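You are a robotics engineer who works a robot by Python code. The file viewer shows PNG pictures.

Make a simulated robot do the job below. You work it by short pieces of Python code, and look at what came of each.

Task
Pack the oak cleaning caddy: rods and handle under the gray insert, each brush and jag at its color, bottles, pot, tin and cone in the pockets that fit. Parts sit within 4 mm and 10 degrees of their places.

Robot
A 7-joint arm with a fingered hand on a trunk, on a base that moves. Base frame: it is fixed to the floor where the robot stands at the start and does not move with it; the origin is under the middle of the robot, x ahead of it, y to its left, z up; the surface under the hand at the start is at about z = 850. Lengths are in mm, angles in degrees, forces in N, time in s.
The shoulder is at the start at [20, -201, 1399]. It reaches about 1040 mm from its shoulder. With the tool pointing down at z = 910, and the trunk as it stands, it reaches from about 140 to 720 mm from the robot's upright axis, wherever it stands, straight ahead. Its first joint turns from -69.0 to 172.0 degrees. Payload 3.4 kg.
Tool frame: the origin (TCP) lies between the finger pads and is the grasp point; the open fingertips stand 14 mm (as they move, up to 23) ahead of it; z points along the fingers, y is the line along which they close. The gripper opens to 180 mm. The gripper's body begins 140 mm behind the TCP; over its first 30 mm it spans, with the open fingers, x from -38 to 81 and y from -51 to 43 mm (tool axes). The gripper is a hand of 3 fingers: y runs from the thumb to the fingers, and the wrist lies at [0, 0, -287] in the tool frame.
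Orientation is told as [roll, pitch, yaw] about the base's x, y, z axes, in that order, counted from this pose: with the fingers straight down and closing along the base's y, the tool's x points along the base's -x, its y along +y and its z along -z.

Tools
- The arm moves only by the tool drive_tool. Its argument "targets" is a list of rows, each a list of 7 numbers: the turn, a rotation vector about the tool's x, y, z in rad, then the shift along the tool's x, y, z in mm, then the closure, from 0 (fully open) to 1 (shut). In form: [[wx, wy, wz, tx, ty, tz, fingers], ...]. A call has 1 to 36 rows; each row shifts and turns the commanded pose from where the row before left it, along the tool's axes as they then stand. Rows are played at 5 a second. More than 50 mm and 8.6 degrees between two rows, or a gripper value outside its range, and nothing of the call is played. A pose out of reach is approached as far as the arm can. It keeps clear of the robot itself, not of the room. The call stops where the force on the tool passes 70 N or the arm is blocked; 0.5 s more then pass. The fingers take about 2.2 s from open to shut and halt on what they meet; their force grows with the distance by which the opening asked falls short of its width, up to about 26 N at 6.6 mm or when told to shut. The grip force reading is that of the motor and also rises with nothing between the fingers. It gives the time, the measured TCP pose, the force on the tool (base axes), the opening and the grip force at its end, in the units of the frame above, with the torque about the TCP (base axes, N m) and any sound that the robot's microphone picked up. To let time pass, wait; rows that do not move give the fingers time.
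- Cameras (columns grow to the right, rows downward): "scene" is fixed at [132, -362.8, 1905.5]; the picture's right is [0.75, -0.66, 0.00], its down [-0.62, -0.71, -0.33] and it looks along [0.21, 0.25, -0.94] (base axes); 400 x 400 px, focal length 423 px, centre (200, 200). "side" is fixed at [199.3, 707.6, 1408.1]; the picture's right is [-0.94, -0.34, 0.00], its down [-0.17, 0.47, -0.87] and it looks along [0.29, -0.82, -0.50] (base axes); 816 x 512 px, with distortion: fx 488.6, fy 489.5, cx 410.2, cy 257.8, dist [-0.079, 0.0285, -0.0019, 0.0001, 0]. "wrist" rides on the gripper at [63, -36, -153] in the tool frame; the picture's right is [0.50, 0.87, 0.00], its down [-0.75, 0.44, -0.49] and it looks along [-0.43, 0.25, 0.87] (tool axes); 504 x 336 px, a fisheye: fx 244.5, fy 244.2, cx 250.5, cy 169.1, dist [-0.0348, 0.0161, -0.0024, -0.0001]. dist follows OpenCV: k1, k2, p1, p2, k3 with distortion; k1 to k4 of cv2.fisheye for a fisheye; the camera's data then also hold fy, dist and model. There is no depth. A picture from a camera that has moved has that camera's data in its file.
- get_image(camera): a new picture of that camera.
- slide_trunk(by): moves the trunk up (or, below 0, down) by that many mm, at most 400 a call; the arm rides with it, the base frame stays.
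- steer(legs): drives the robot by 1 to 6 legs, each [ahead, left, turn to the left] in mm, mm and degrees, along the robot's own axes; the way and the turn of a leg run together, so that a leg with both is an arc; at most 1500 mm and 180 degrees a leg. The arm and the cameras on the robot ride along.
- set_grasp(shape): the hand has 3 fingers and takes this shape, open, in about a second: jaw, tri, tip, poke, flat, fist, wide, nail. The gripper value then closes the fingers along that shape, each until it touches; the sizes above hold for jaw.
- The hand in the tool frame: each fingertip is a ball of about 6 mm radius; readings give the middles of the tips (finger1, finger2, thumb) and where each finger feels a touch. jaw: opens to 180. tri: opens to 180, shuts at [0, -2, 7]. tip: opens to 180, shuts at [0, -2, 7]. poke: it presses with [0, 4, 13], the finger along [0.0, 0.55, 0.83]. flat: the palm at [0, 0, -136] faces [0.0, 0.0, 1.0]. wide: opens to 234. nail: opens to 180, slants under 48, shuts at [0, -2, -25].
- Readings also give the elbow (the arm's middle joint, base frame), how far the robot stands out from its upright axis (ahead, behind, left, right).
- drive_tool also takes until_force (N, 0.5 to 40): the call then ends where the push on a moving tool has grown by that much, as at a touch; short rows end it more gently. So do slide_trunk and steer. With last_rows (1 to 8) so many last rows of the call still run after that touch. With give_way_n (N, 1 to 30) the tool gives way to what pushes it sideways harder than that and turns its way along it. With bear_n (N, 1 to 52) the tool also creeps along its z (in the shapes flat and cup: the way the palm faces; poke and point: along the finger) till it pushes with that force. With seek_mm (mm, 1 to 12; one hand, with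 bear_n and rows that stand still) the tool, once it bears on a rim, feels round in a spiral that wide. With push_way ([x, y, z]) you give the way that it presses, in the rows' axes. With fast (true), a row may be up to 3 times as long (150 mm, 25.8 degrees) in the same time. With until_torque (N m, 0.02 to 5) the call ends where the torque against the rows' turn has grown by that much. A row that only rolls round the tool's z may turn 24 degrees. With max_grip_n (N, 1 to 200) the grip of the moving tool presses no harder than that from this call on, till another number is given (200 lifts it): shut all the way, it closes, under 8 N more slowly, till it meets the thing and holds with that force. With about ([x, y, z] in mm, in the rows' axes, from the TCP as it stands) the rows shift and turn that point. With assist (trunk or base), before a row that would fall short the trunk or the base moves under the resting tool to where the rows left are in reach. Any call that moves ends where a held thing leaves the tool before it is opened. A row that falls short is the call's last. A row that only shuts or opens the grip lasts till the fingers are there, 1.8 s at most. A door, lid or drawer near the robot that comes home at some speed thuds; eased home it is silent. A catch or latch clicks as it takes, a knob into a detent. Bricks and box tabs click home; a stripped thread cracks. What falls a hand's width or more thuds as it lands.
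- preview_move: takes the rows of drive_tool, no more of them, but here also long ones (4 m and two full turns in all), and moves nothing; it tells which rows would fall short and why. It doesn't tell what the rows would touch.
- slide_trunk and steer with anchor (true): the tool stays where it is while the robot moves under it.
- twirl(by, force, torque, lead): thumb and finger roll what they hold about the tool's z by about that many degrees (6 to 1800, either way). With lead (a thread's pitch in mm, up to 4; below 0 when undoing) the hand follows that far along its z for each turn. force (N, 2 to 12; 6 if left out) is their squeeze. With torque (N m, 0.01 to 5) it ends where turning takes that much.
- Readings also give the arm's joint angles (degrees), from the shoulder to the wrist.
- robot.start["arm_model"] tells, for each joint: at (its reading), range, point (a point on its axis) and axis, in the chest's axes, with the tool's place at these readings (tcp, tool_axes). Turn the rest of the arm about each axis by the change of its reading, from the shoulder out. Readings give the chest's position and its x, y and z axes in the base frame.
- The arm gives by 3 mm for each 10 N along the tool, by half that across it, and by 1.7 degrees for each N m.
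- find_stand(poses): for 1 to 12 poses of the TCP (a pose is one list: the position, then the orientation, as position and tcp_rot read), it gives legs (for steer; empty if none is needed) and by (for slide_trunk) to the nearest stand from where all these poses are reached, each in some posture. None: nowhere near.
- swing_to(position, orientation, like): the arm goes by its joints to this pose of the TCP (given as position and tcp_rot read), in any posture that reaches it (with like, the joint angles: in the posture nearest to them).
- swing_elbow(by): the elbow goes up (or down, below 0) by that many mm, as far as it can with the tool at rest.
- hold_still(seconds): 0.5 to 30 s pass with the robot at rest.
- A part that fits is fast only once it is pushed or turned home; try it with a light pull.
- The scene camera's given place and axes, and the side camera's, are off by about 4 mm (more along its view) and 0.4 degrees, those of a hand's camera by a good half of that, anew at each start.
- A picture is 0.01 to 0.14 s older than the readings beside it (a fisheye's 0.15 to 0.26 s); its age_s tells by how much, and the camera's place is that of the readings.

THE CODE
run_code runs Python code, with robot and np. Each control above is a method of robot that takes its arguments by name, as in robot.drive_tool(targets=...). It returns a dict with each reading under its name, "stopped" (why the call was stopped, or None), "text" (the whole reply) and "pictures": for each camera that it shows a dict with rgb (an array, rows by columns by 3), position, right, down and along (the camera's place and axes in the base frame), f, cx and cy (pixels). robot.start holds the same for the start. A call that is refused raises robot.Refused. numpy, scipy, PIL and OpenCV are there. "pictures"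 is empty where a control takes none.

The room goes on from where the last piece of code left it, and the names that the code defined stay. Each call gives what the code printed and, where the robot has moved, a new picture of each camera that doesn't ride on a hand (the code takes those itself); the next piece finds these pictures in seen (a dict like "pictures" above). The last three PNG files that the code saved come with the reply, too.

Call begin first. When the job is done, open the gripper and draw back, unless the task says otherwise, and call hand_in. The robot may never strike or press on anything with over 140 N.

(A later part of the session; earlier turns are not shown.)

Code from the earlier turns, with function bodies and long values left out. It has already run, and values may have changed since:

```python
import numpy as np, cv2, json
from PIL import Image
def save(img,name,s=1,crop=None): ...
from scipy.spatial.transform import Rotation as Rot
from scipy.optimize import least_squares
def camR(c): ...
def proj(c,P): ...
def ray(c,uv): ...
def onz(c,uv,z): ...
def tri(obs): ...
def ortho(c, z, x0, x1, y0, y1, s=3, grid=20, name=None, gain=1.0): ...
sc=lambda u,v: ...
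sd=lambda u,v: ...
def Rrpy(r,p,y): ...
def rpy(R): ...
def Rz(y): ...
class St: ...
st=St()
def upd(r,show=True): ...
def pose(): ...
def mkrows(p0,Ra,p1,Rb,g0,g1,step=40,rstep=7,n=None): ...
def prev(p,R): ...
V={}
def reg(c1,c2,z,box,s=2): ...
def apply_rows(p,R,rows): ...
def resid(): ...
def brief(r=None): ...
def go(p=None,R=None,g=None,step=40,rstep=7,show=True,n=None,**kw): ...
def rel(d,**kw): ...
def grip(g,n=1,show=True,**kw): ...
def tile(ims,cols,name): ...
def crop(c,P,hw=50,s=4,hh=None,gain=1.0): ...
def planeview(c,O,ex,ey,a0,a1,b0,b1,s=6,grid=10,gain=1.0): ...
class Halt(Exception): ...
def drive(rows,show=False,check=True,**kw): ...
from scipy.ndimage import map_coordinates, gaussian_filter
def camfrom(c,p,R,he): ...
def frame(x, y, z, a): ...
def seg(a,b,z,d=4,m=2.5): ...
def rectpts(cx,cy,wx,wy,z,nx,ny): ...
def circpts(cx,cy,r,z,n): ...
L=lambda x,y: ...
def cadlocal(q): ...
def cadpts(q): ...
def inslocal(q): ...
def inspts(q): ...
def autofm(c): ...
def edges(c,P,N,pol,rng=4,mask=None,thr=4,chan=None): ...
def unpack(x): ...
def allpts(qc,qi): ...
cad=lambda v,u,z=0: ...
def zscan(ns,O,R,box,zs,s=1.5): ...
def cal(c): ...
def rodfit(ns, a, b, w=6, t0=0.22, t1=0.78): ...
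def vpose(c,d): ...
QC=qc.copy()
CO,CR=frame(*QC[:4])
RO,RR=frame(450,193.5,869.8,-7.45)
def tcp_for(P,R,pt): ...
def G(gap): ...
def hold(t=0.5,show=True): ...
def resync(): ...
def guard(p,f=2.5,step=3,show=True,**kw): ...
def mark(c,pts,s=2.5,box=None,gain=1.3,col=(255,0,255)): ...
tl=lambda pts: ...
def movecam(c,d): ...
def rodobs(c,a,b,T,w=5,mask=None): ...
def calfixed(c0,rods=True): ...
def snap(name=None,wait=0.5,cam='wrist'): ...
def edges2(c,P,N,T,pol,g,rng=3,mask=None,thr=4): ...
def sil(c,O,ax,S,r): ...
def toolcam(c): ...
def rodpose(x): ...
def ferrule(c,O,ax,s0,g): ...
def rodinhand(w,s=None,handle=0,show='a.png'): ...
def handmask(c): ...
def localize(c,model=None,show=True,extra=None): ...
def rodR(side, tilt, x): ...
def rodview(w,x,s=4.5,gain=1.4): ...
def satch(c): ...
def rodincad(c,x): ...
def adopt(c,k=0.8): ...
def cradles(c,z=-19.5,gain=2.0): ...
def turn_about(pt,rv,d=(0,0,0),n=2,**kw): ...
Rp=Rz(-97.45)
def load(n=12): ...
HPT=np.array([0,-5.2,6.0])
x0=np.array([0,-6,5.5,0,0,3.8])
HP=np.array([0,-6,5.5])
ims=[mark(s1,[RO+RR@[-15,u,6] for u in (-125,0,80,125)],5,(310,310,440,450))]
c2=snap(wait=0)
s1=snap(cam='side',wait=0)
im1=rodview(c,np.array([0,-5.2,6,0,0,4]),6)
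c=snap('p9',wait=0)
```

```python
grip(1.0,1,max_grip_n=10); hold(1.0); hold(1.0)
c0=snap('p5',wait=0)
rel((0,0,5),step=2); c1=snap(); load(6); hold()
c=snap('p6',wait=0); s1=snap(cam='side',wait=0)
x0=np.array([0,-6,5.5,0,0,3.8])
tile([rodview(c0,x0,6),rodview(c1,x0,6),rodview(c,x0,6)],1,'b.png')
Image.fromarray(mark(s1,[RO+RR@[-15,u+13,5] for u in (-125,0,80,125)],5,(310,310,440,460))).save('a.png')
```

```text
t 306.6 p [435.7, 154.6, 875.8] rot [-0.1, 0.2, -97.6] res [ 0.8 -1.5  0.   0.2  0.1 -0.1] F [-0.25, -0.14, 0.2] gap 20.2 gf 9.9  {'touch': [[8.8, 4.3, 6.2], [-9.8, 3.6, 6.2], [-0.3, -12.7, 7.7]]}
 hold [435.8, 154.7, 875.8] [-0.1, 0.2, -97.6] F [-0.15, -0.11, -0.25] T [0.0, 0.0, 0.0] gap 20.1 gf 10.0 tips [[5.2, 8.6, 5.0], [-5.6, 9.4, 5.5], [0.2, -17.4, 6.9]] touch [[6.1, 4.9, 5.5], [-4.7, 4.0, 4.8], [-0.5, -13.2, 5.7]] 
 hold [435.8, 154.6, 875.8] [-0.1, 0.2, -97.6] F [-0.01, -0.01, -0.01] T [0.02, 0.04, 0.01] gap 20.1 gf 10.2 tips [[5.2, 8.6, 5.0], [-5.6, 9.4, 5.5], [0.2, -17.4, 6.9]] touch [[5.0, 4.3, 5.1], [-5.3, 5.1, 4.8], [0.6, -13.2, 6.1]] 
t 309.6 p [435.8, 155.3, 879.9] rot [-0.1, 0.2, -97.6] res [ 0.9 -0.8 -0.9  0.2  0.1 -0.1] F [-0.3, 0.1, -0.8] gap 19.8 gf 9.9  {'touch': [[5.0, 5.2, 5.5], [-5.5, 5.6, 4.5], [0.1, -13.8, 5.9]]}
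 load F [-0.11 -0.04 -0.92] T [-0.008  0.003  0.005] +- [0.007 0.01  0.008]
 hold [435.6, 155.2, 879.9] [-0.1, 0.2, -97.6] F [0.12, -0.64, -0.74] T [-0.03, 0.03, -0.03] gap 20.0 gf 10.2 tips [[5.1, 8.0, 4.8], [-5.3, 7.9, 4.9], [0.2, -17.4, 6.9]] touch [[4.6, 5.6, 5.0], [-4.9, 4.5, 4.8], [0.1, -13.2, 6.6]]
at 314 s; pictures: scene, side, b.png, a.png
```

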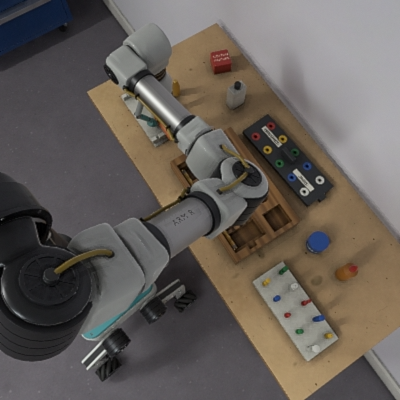

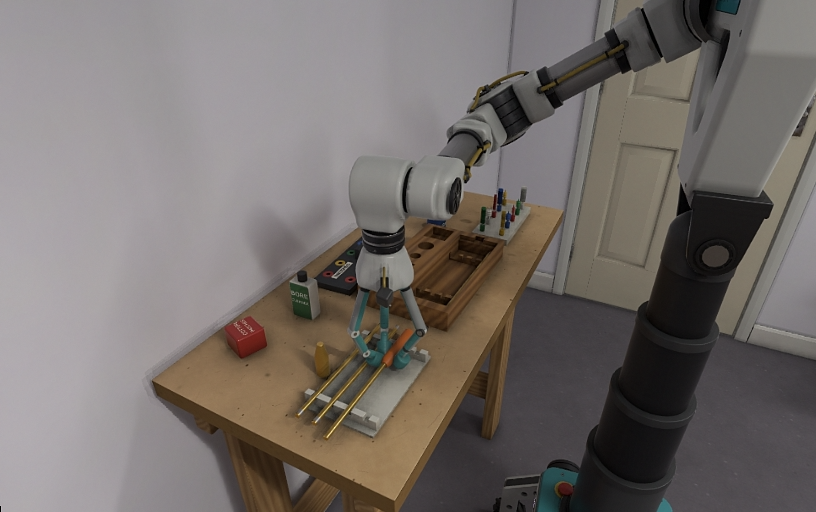

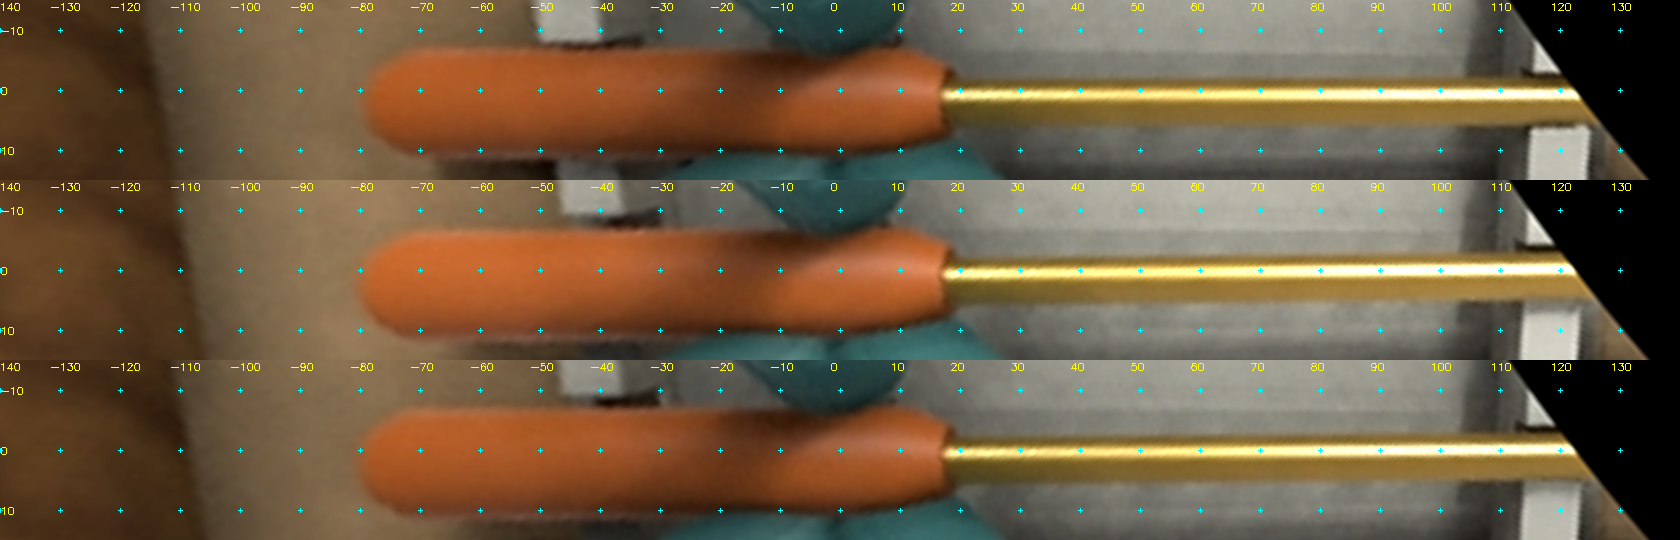

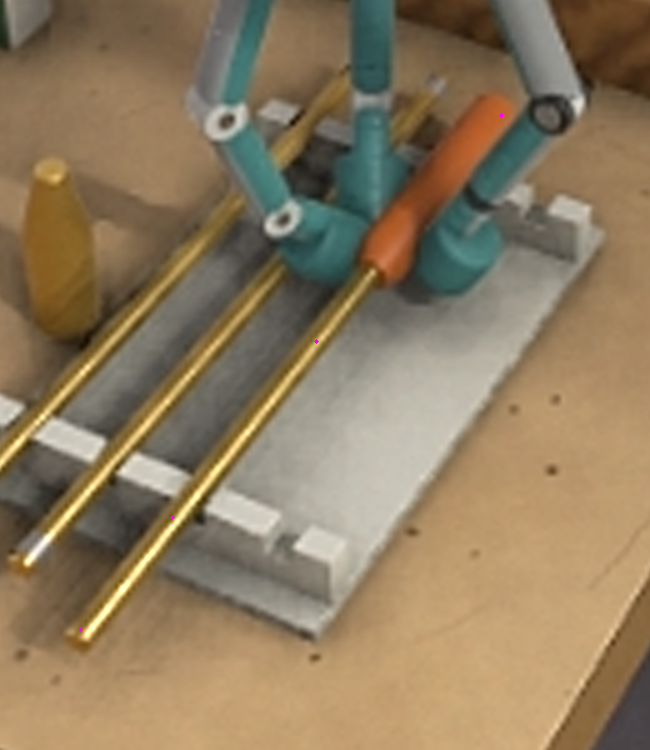

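```python
rel((0,0,15),step=3); c1=snap(); s1=snap(cam='side',wait=0); load(6)
c=snap('p6',wait=0); s2=snap(cam='side',wait=0)
tile([rodview(c0,x0,6),rodview(c1,x0,6),rodview(c,x0,6)],1,'b.png')
tile([mark(s,[RO+RR@[-15,u+13,20] for u in (-125,0,80,125)],5,(310,300,440,460)) for s in (s1,s2)],2,'a.png')
```

```text
t 315.2 p [434.7, 155.8, 896.3] rot [-0.1, 0.2, -97.6] res [-0.2 -0.3  0.5  0.2  0.1 -0.1] F [0.8, -0.5, -0.4] gap 18.9 gf 9.8  {'touch': [[4.8, 4.7, 5.3], [-5.3, 4.0, 5.4], [-0.1, -14.5, 7.5]]}
 load F [-0.05  0.02 -0.74] T [-0.012  0.003  0.005] +- [0.007 0.003 0.007]
at 319 s; pictures: scene, side, b.png, a.png
```

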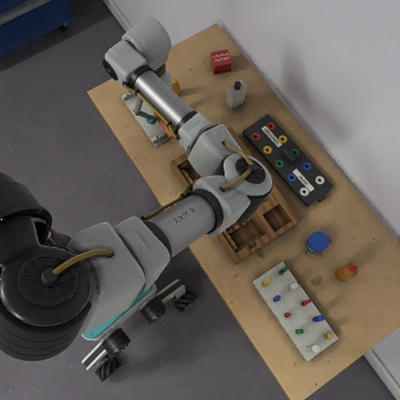

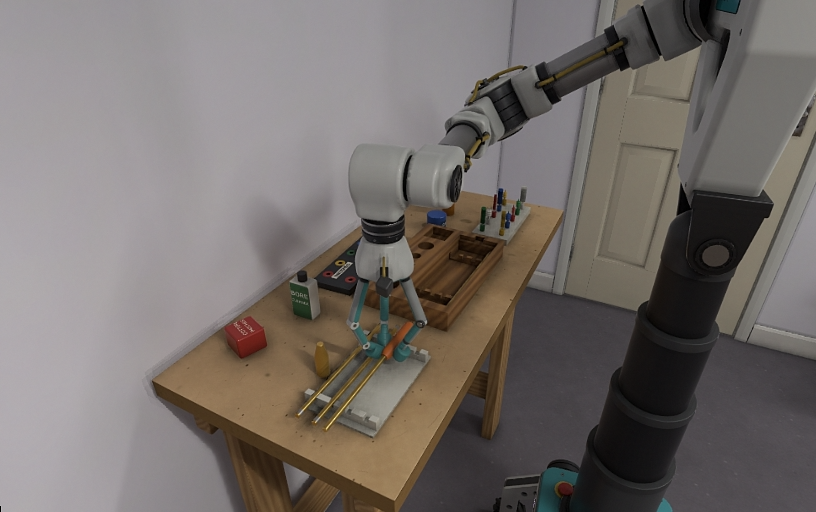

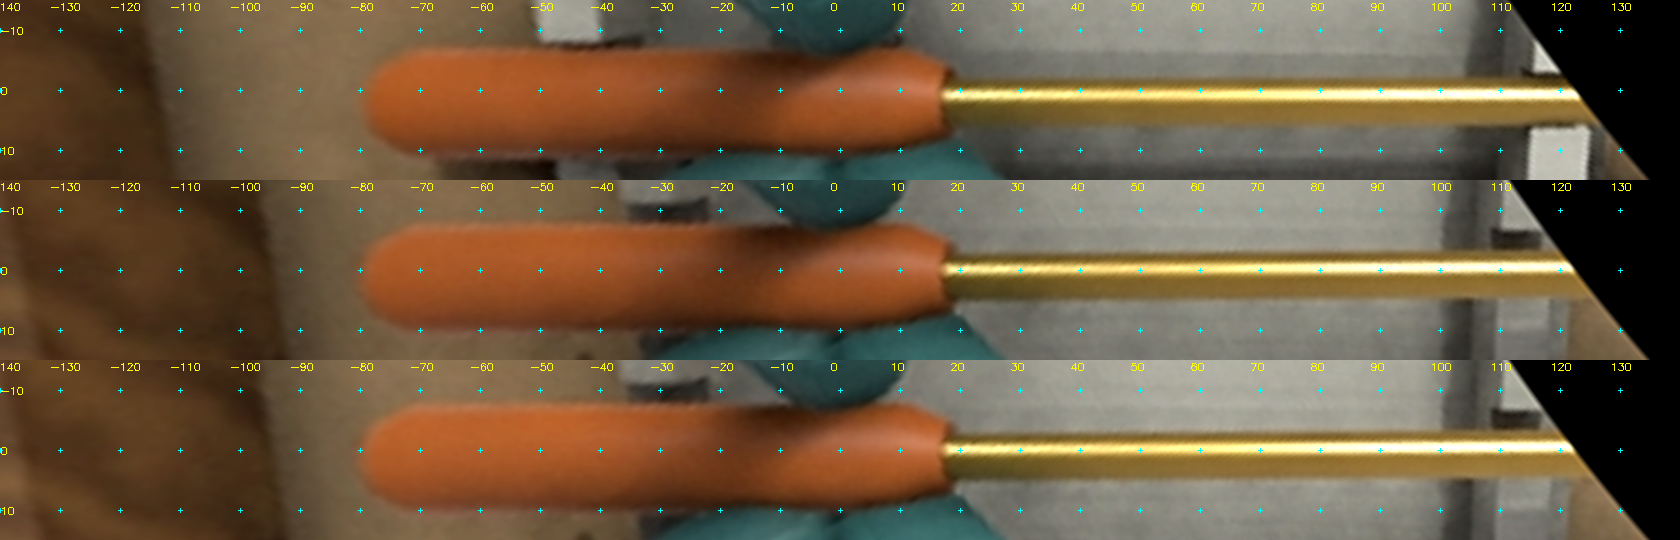

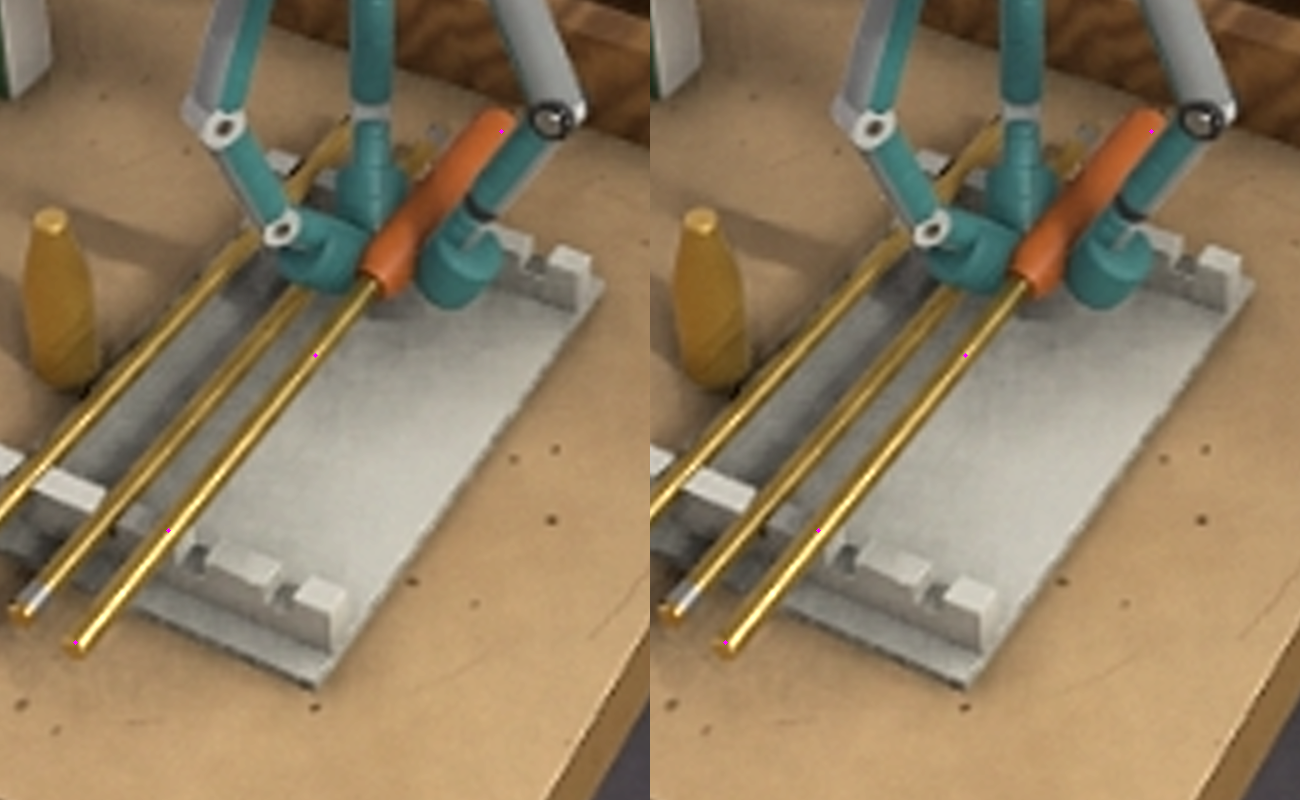

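```python
def intool(s):
    cs=dict(s['cal']); p,R=vpose(s,np.zeros(6)); cs['position']=R.T@(cs['position']-p)
    for k in('right','down','along'): cs[k]=R.T@cs[k]
    return cs
def orch(c):
    im=gaussian_filter(c['rgb'].astype(float),(.6,.6,0)); return im[...,0]-im[...,1]
def handleinhand(w,others=(),x0=None,pz=0.7):
    x=np.array([0,-4.6,5.3,0,0,3.9,9.2]) if x0 is None else np.array(x0); xp=x.copy()
    cams=[(toolcam(w),w,1.0)]+[(intool(s),s,0.6) for s in others]
    S1=np.linspace(35,165,36); S2=np.linspace(-62,-28,10)
    for rng in(4,3,2,2):
        O,ax=rodpose(x); ob=[]
        for c,raw,wt in cams:
            m=autofm(raw); k=1 if wt==1 else .6
            ob.append((edges2(c,*sil(c,O,ax,S1,x[5]),-1,satch(raw),rng*k,m,2.5),edges2(c,*sil(c,O,ax,S2,x[6]),-1,orch(raw),rng*k,m,2.5)))
        def f(x):
            O,ax=rodpose(x); out=[[x[0],(x[1]+4.6)/1.5,(x[2]-5.3)/.7,x[3]/3,(x[4]-xp[4])/pz,(x[5]-3.9)/.3,(x[6]-9.2)/.3]]
            for (c,raw,wt),oo in zip(cams,ob):
                for (ok,e,n),S,rr in zip(oo,(S1,S2),x[5:7]):
                    r=((proj(c,sil(c,O,ax,S,rr)[0])-e)*n).sum(1)[ok]/.5; out.append(wt*np.sign(r)*np.sqrt(np.log1p(r*r)))
            return np.concatenate(out)
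        x=least_squares(f,x).x
    print('handle in hand',x.round(2),[[int(o[0].sum()) for o in oo] for oo in ob]); return x
xh=handleinhand(c,[s2],pz=2)
def axisR(side,tilt,x,dirn):
    t=np.radians(tilt); tz=side*np.sin(t)*CR[:,0]-np.cos(t)*np.array([0,0,1.]); tx=CR@np.array(dirn,float); tx/=np.linalg.norm(tx)
    tz-=tx*(tz@tx); tz/=np.linalg.norm(tz); R=np.stack([tx,np.cross(tz,tx),tz],1); O,ax=rodpose(x)
    return R@Rot.from_rotvec(np.cross(ax,[1,0,0])).as_matrix()
hd=np.array([5.5,131.5,-5.0])
Rq=axisR(1,32,xh,hd); print(rpy(Rq))
rel((0,0,70),step=12,show=False)
go(tcp_for(cad(25,-51.5,70),Rq,xh[:3]),Rq,step=18,rstep=3)
go(tcp_for(cad(25,-51.5,22),Rq,xh[:3]),Rq,step=12)
c=snap('q10'); localize(c); sc1=snap(cam='scene',wait=0); s1=snap(cam='side',wait=0); print(st.r['joint angles'],st.r['elbow'])
x2=handleinhand(c,[s1],xh)
def hincad(c,x):
    p,R=c['lp'],c['lR']; O,ax=rodpose(x)
    out=np.array([CR.T@(p+R@(O+ax*s)-CO) for s in(-73.5,-28.5,0,131.5,176.5)]); print('handle in caddy frame',out.round(1).tolist()); return out
o=hincad(c,x2)
Image.fromarray(mark(c,[cad(*q) for q in o]+list(cadpts(QC)[0]),2.5,gain=1.6)).save('a.png')
Image.fromarray(mark(s1,[cad(*q) for q in o],6,(380,200,520,330))).save('b.png')
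```

```text
handle in hand [-0.01 -4.6   5.59  0.16  1.38  3.44  8.86] [[47, 19], [70, 7]]
[ 31.99694291  -1.09432137 -99.93784833]
t 325.0 p [419.8, -184.6, 972.8] rot [31.8, -1.0, -100.2] res [ 2.1 -1.3  1.   0.1  0.2 -0.3] F [0.7, 0.7, -0.8] gap 18.8 gf 10.4  {'touch': [[4.2, 3.6, 5.2], [-4.6, 4.2, 4.6], [-0.4, -13.3, 7.0]]}
t 326.9 p [418.1, -184.3, 925.0] rot [31.7, -1.2, -99.7] res [ 0.4 -1.   1.2 -0.1  0.3  0.2] F [-0.9, -0.4, -1.2] gap 19.2 gf 9.9  {'touch': [[3.5, 3.8, 4.7], [-4.4, 5.6, 4.9], [0.1, -14.3, 6.8]]}
loc n 76 true-cmd [ 0.58 -1.41  1.54] [-0.15  0.19  0.09] med 0.28
[48.4, 55.5, -103.5, 137.9, 6.4, -87.2, 104.3] [195.5, -499.7, 1229.4]
handle in hand [-0.   -4.51  5.35  0.06  0.98  3.12  8.78] [[47, 19], [72, 0]]
handle in caddy frame [[23.1, -126.2, 26.5], [24.7, -81.3, 24.8], [25.7, -52.8, 23.8], [30.3, 78.5, 19.0], [31.9, 123.5, 17.4]]
at 327 s; pictures: scene, side, a.png, b.png
```

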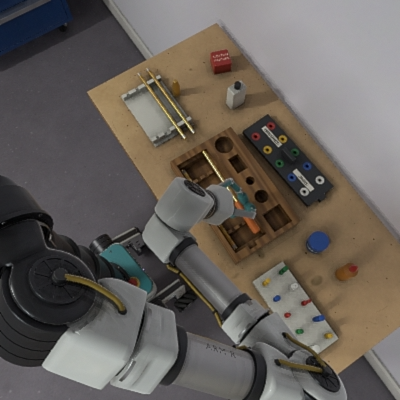

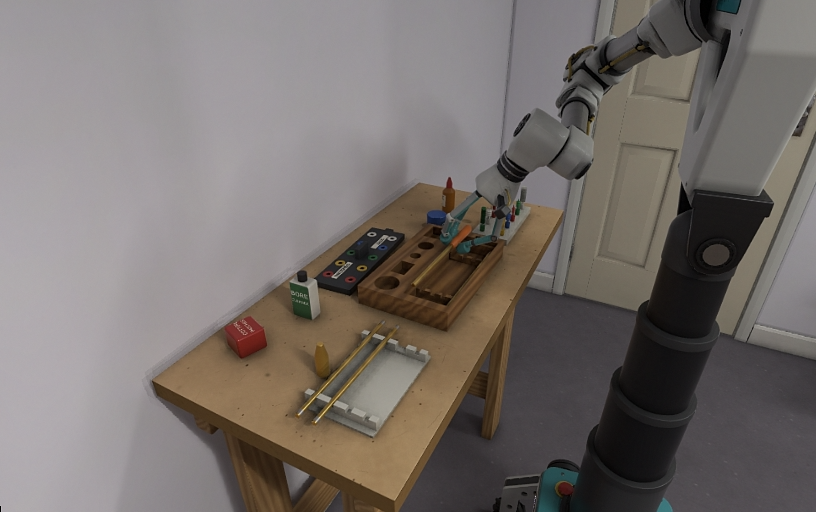

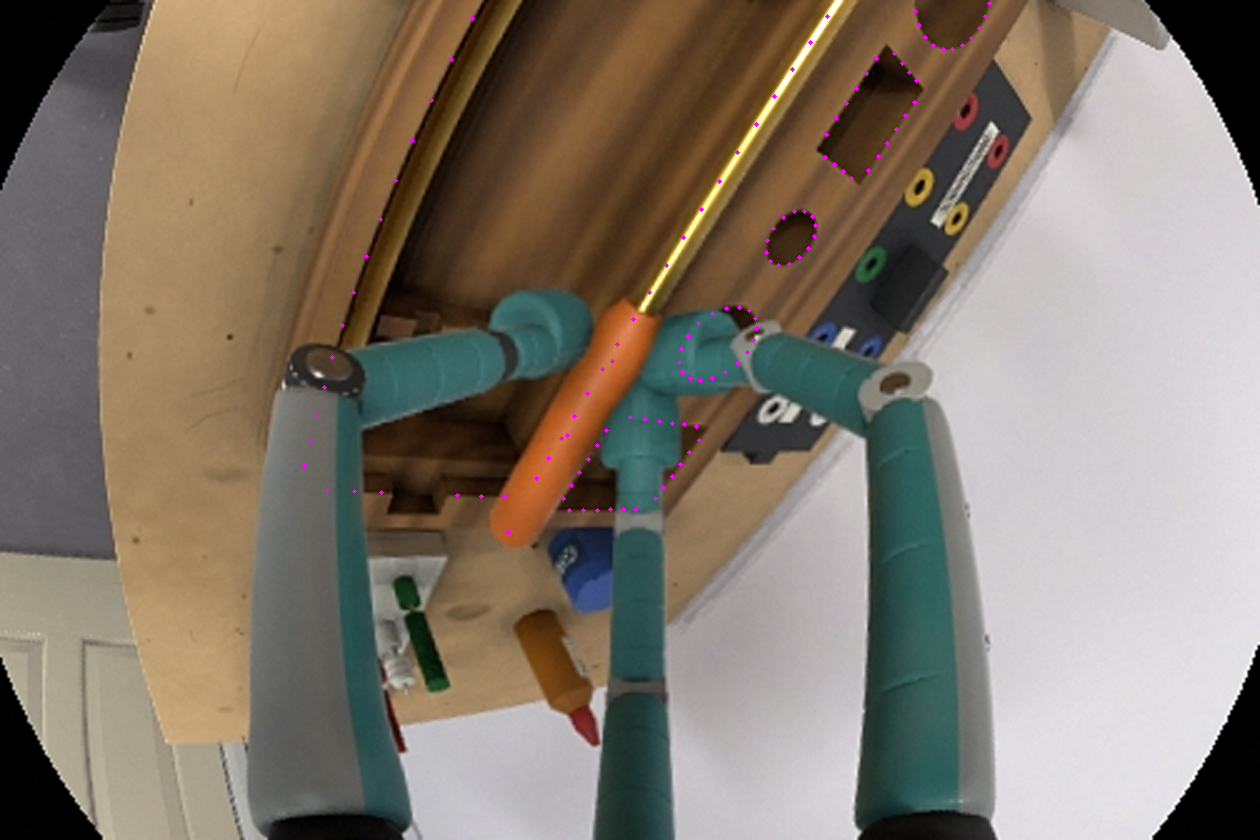

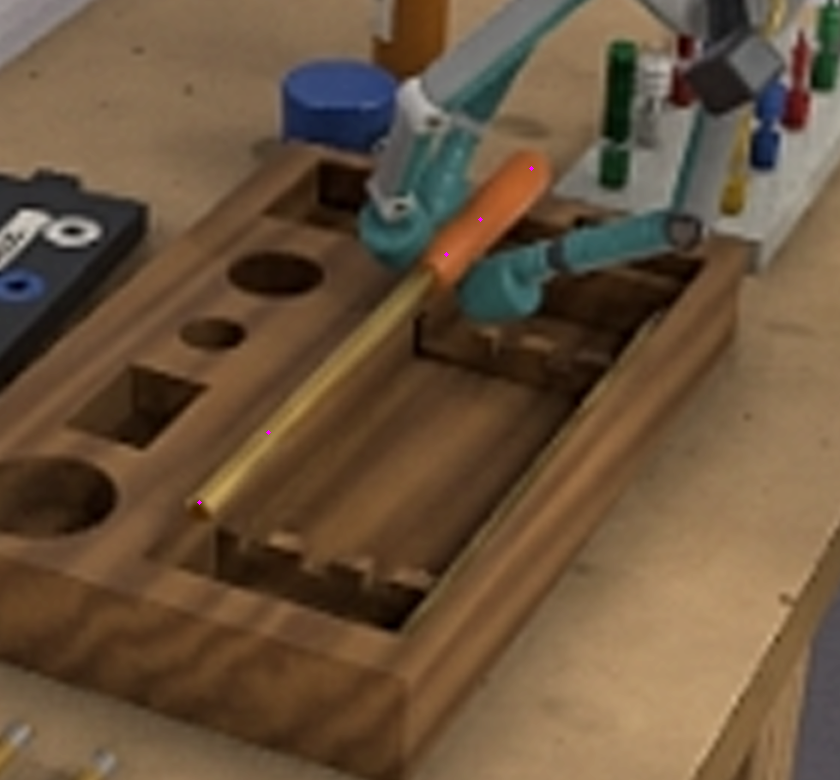

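```python
def hview(s,c,x,sc=5.5):
    p,R=c['lp'],c['lR']; O,ax=rodpose(x); O=p+R@O; ax=R@ax; n=np.cross(ax,O-s['cal']['position']); n/=np.linalg.norm(n)
    return planeview(s['cal'],O,ax,n,-90,190,-15,15,sc,10,1.3)
ims=[hview(sc1,c,x2),hview(s1,c,x2)]
adopt(V['q10']); xh=np.array([0,-4.55,5.4,0.1,1.1,3.5,8.9]); Rq=axisR(1,32,xh,hd)
s=guard(tcp_for(cad(25,-51.5,1),Rq,xh[:3]),2.0,3,R=Rq); hold()
c=snap('q11',wait=0); localize(c); sc1=snap(cam='scene',wait=0); s1=snap(cam='side',wait=0)
x2=handleinhand(c,[s1,sc1],xh); o=hincad(c,x2)
ims+=[hview(sc1,c,x2),hview(s1,c,x2)]
tile(ims,1,'a.png')
```

```text
guard free cp [ 417.8 -183.4  902.6] left 0.0 F [0.0, -0.7, -0.9] touch [[3.6, 4.2, 4.9], [-3.3, 3.9, 4.7], [-0.6, -13.6, 7.5]]
 hold [416.9, -182.5, 903.3] [31.8, -1.1, -100.2] F [0.36, 0.22, -1.14] T [0.03, -0.03, -0.02] gap 19.1 gf 9.7 tips [[5.1, 7.9, 4.4], [-5.0, 8.1, 5.1], [0.2, -17.4, 6.9]] touch [[4.5, 3.5, 4.6], [-3.3, 4.6, 5.5], [-1.2, -14.1, 7.8]] 
loc n 81 true-cmd [ 0.2   0.16 -0.12] [ 0.15  0.06 -0.09] med 0.23
handle in hand [ 0.02 -4.81  4.71 -0.1   1.03  3.22  8.77] [[37, 19], [71, 3], [40, 17]]
handle in caddy frame [[21.7, -124.6, 4.0], [23.4, -79.7, 2.4], [24.6, -51.3, 1.3], [29.8, 80.1, -3.5], [31.6, 125.0, -5.1]]
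at 330 s; pictures: scene, side, a.png
```

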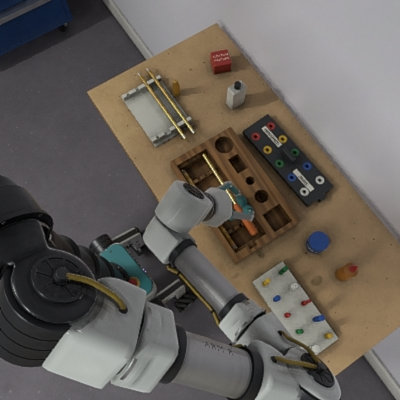

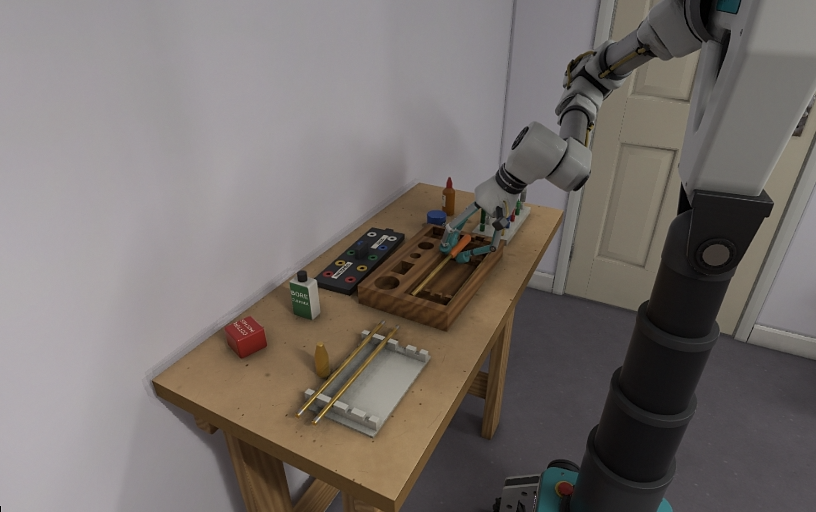

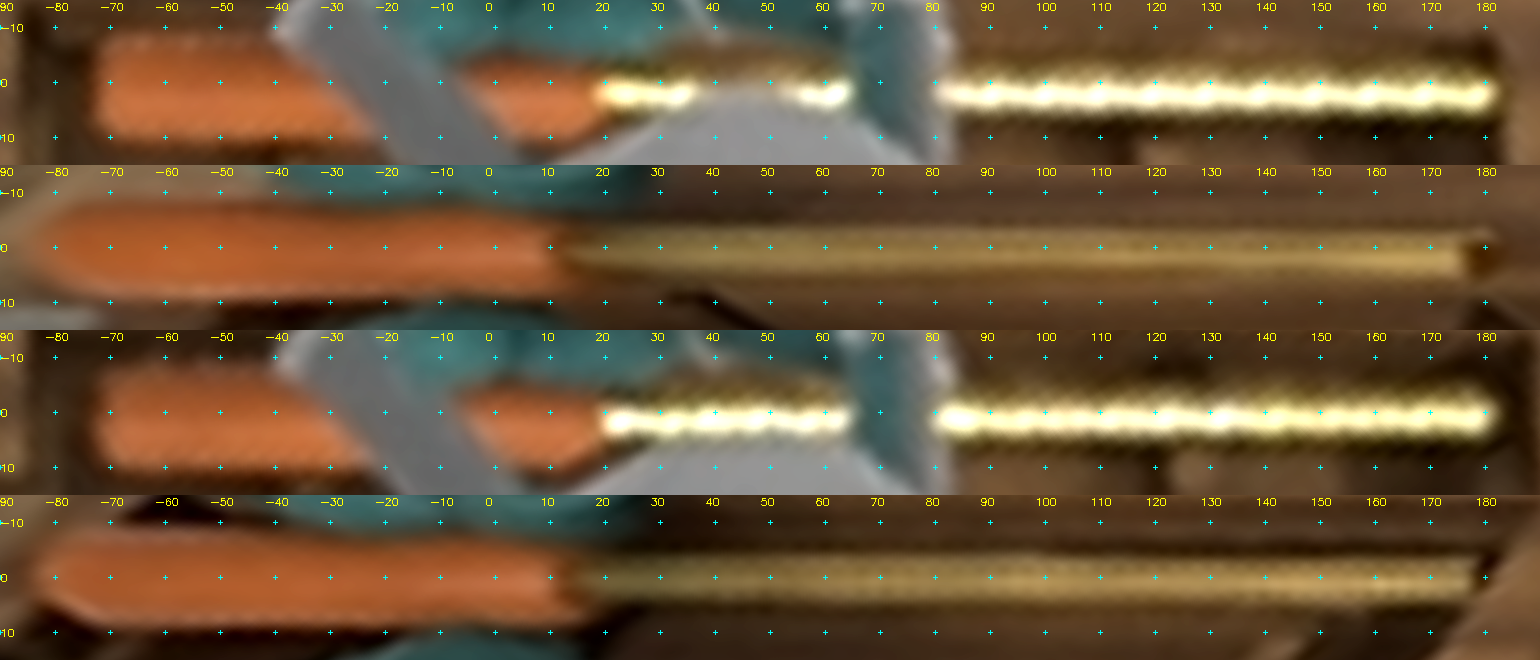

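```python
UH=-53.7
def hincad(c,x):
    p,R=c['lp'],c['lR']; O,ax=rodpose(x)
    out=np.array([CR.T@(p+R@(O+ax*s)-CO) for s in(-125-UH,-80-UH,0,80-UH,125-UH)]); print('handle in caddy frame',out.round(1).tolist()); return out
xh=np.array([0,-4.7,5.1,0.0,1.05,3.5,8.9]); hd=np.array([5.8,133.7,-6.0]); Rq=axisR(1,32,xh,hd)
go(tcp_for(cad(25.5,UH,0),Rq,xh[:3]),Rq,show=False)
s=guard(tcp_for(cad(25.5,UH,-8),Rq,xh[:3]),1.8,1.5)
if not s: s=guard(tcp_for(cad(28,UH,-8),Rq,xh[:3]),1.8,0.6)
hold()
c=snap('q12',wait=0); localize(c); sc1=snap(cam='scene',wait=0); s1=snap(cam='side',wait=0)
x2=handleinhand(c,[s1,sc1],xh); o=hincad(c,x2)
Image.fromarray(planeview(sc1['cal'],CO+[0,0,-15],-CR[:,1],-CR[:,0],-140,140,-55,55,5,10,1.2)).save('b.png')
Image.fromarray(mark(s1,[cad(*q) for q in o],7,(390,220,510,320),1.6)).save('a.png')
```

```text
guard free cp [ 418.2 -185.6  893.4] left 0.0 F [-1.2, -0.1, -0.4] touch [[3.4, 3.7, 5.9], [-3.7, 4.0, 5.3], [-0.8, -13.7, 7.8]]
 guard free cp [ 420.7 -186.   893.4] left 0.0 F [-0.8, -0.2, -1.0] touch [[3.6, 3.5, 4.2], [-3.9, 4.3, 5.7], [-0.3, -14.4, 7.0]]
 hold [421.3, -186.0, 892.6] [31.9, -1.7, -100.3] F [-0.03, -0.34, -1.1] T [-0.02, -0.04, -0.01] gap 19.1 gf 9.9 tips [[5.1, 7.9, 4.4], [-5.0, 8.1, 5.1], [0.2, -17.4, 6.9]] touch [[3.9, 3.7, 4.8], [-4.0, 4.2, 4.7], [0.1, -14.3, 7.3]] 
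loc n 83 true-cmd [-0.05  0.16 -0.24] [-0.14  0.03  0.03] med 0.28
handle in hand [ 0.01 -4.83  4.5  -0.1   0.33  2.83  8.76] [[33, 19], [71, 4], [38, 16]]
handle in caddy frame [[25.0, -124.7, -5.1], [26.6, -79.8, -6.8], [27.5, -53.5, -7.8], [32.1, 80.0, -12.8], [33.7, 124.9, -14.5]]
at 334 s; pictures: scene, side, b.png, a.png
```

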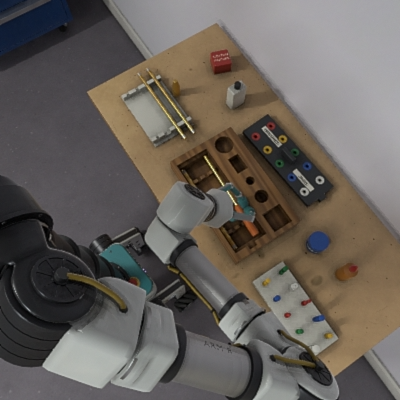

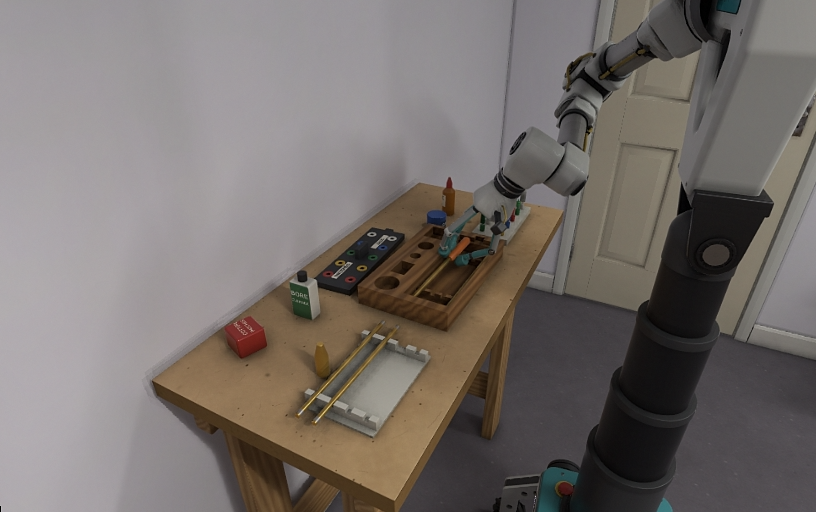

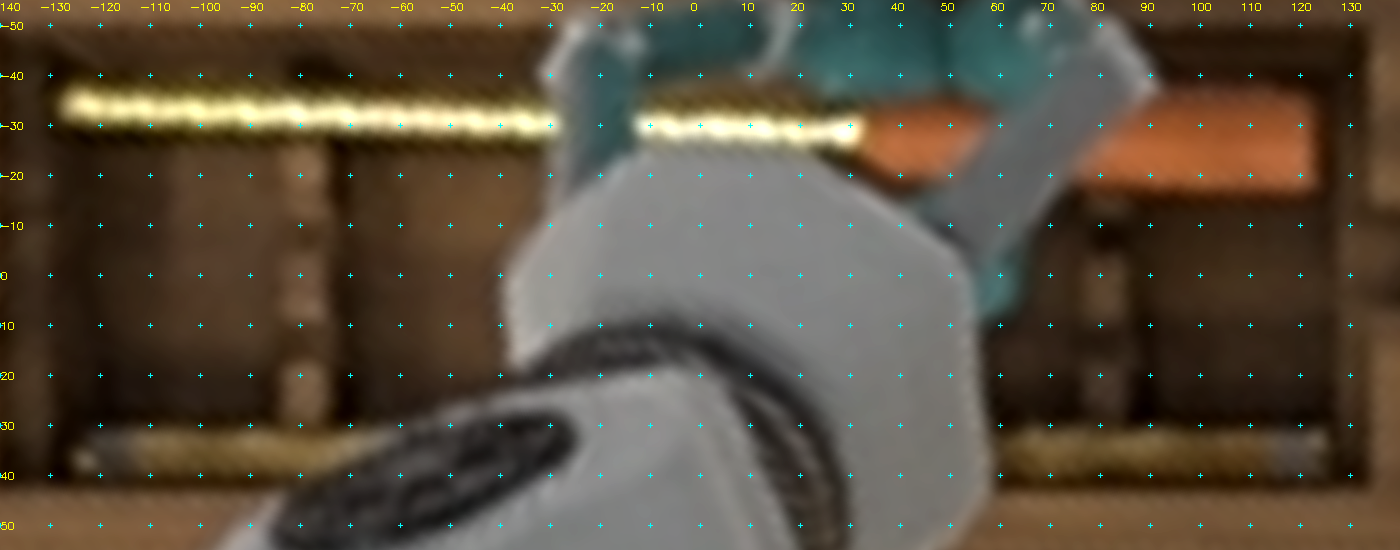

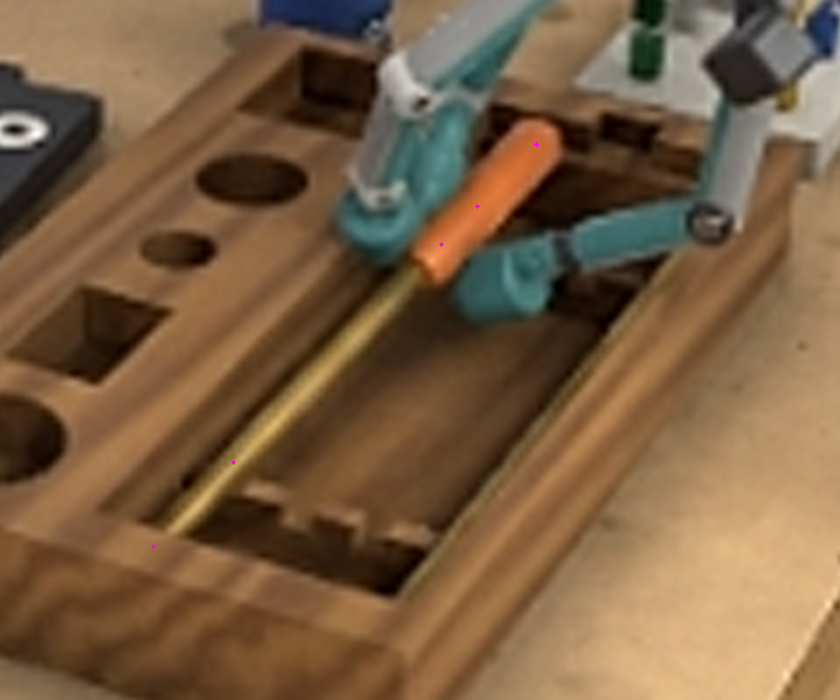

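```python
turn_about(xh[:3],CR[:,0]*-1.5,n=2,show=False); hold()
s=guard(st.cp+[0,0,-8],1.8,0.7); hold()
c=snap('q13',wait=0); localize(c); sc1=snap(cam='scene',wait=0); s1=snap(cam='side',wait=0)
x2=handleinhand(c,[s1,sc1],xh); o=hincad(c,x2)
Image.fromarray(planeview(sc1['cal'],CO+[0,0,-15],-CR[:,1],-CR[:,0],-140,140,-55,55,5,10,1.2)).save('b.png')
Image.fromarray(mark(s1,[cad(*q) for q in o],7,(390,220,510,320),1.6)).save('a.png')
```

```text
hold [419.0, -183.6, 894.2] [31.7, -3.0, -100.3] F [-0.39, 0.26, -1.17] T [-0.03, 0.01, -0.02] gap 19.1 gf 9.9 tips [[5.1, 7.9, 4.4], [-5.0, 8.1, 5.1], [0.2, -17.4, 6.9]] touch [[3.9, 3.7, 5.4], [-4.2, 4.2, 4.9], [-0.2, -13.0, 6.9]] 
 guard STOP cp [ 420.7 -185.8  888.9] left 3.5 F [1.4, 0.3, 0.5] touch [[4.2, 4.8, 4.6], [-3.7, 4.5, 5.2], [-0.3, -12.8, 7.0]]
 hold [421.1, -184.9, 888.9] [31.7, -3.0, -100.3] F [0.42, 0.32, 0.19] T [0.01, -0.02, -0.04] gap 19.5 gf 9.9 tips [[5.1, 7.9, 4.4], [-5.0, 8.1, 5.1], [0.2, -17.4, 6.9]] touch [[4.3, 4.9, 4.9], [-3.6, 5.2, 5.7], [-0.8, -12.4, 6.8]] 
loc n 86 true-cmd [-0.83  0.45 -0.63] [0.16 0.1  0.01] med 0.29
handle in hand [-0.02 -4.44  4.34 -0.12 -0.65  2.9   8.81] [[31, 19], [70, 7], [36, 3]]
handle in caddy frame [[25.1, -124.5, -9.2], [26.2, -79.6, -11.2], [26.9, -53.3, -12.4], [30.3, 80.2, -18.3], [31.5, 125.1, -20.3]]
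at 338 s; pictures: scene, side, b.png, a.png
```

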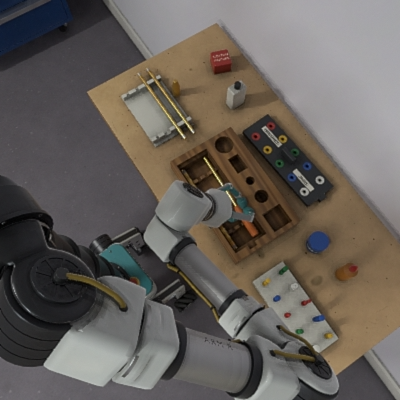

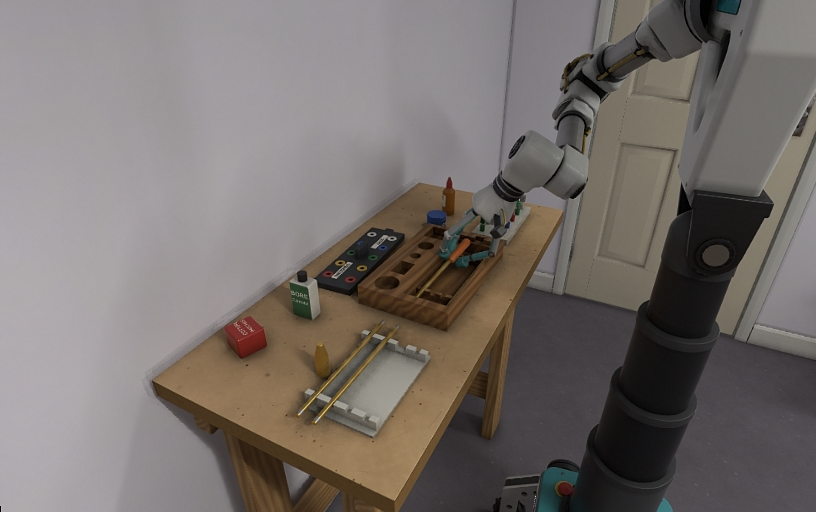

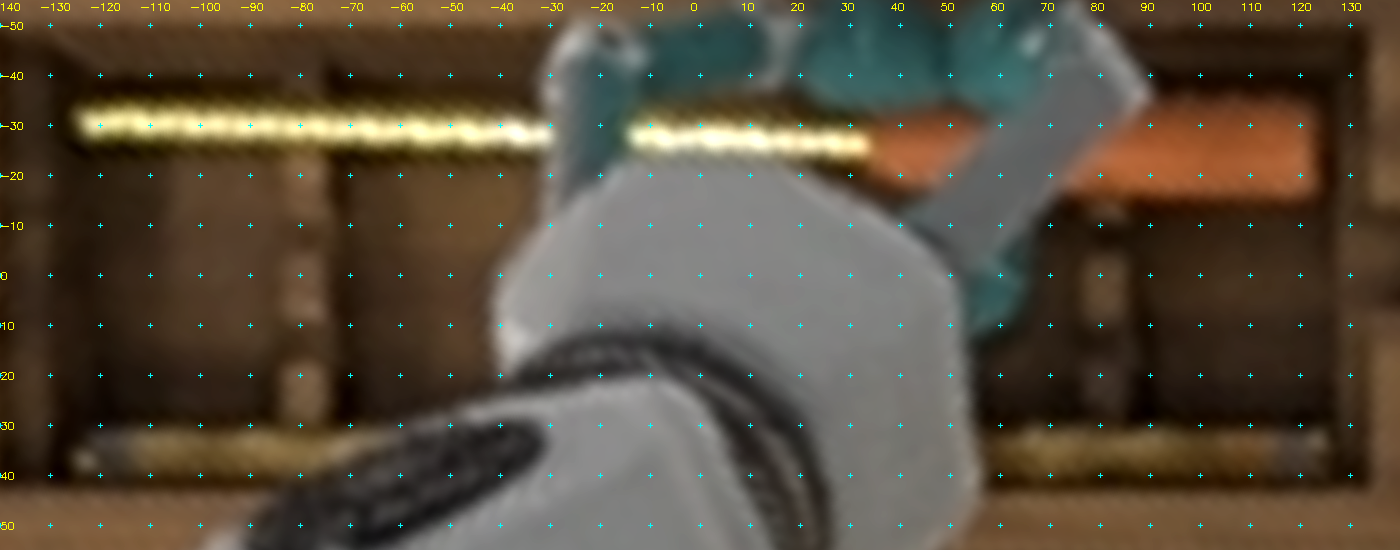

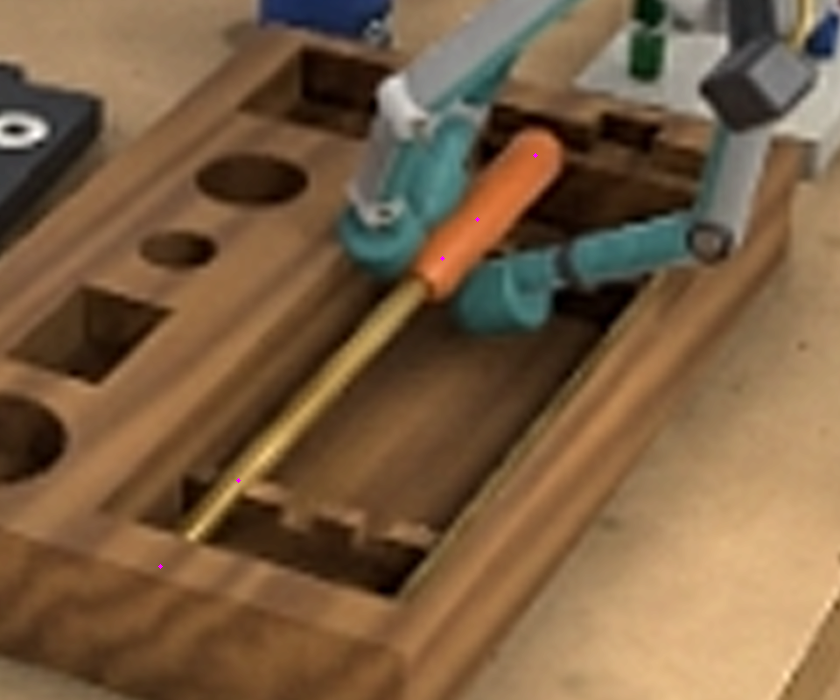

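```python
turn_about(xh[:3],[0,0,-0.8],d=[0,0,0.5],n=2,show=False); r=hold()
for i in range(6):
    F=CR.T@np.array(r['mean force'])
    d=np.array([0.7 if F[0]>-1.2 else 0,0,-0.7 if F[2]<0.2 else 0])
    if not d.any(): break
    rel(CR@d,show=False); r=hold(0.8)
c=snap('q14',wait=0); localize(c); sc1=snap(cam='scene',wait=0); s1=snap(cam='side',wait=0)
x2=handleinhand(c,[s1,sc1],xh,pz=1.5); o=hincad(c,x2)
Image.fromarray(planeview(sc1['cal'],CO+[0,0,-15],-CR[:,1],-CR[:,0],-140,140,-55,55,5,10,1.2)).save('b.png')
Image.fromarray(mark(s1,[cad(*q) for q in o],7,(390,220,510,320),1.6)).save('a.png')
```

```text
hold [420.3, -184.8, 890.2] [31.9, -3.0, -101.3] F [-0.19, 0.16, -1.15] T [-0.02, -0.02, 0.03] gap 19.5 gf 10.1 tips [[5.1, 7.9, 4.4], [-5.0, 8.1, 5.1], [0.2, -17.4, 6.9]] touch [[4.2, 4.9, 4.6], [-3.7, 5.2, 5.4], [-0.6, -13.9, 7.0]] 
 hold [420.3, -183.7, 887.7] [32.1, -3.1, -101.3] F [-0.5, -0.31, -0.12] T [-0.01, -0.02, 0.02] gap 19.5 gf 10.2 tips [[5.1, 7.9, 4.4], [-5.0, 8.1, 5.1], [0.2, -17.4, 6.9]] touch [[3.4, 6.5, 4.9], [-4.2, 5.3, 4.7], [-0.4, -13.8, 7.7]] 
 hold [420.6, -183.4, 887.7] [32.1, -3.1, -101.3] F [-2.06, -0.71, 0.06] T [0.0, -0.02, 0.01] gap 19.5 gf 9.8 tips [[5.1, 7.9, 4.4], [-5.0, 8.1, 5.1], [0.2, -17.4, 6.9]] touch [[5.2, 7.9, 5.2], [-4.6, 4.6, 5.6], [-0.3, -14.7, 6.9]] 
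 hold [420.5, -183.6, 887.7] [32.0, -3.0, -101.2] F [-1.29, 0.17, -0.2] T [0.01, 0.01, 0.0] gap 19.5 gf 9.9 tips [[5.1, 7.9, 4.4], [-5.0, 8.1, 5.1], [0.2, -17.4, 6.9]] touch [[5.0, 7.1, 4.7], [-3.1, 5.0, 4.7], [0.4, -14.6, 7.3]] 
 hold [420.4, -183.7, 887.4] [32.0, -3.0, -101.2] F [-0.82, 0.42, 2.03] T [0.01, -0.03, 0.05] gap 19.4 gf 10.2 tips [[5.1, 7.9, 4.4], [-5.0, 8.1, 5.1], [0.2, -17.4, 6.9]] touch [[5.1, 7.4, 5.4], [-4.2, 5.2, 5.2], [0.1, -12.4, 6.9]] 
 hold [420.5, -183.8, 887.4] [32.0, -3.0, -101.2] F [-1.93, 1.72, 3.16] T [0.02, -0.05, 0.08] gap 19.4 gf 9.8 tips [[5.1, 7.9, 4.4], [-5.0, 8.1, 5.1], [0.2, -17.4, 6.9]] touch [[5.8, 7.3, 5.0], [-3.5, 4.9, 4.9], [-0.1, -12.6, 7.2]] 
loc n 84 true-cmd [-1.74  1.09  1.17] [ 0.05 -0.1   0.02] med 0.27
handle in hand [-0.02 -4.33  4.99 -0.96 -2.3   2.91  8.9 ] [[30, 18], [71, 5], [37, 0]]
handle in caddy frame [[27.6, -124.2, -11.3], [28.2, -79.2, -12.6], [28.5, -52.9, -13.4], [30.1, 80.7, -17.3], [30.6, 125.7, -18.6]]
at 346 s; pictures: scene, side, b.png, a.png
```

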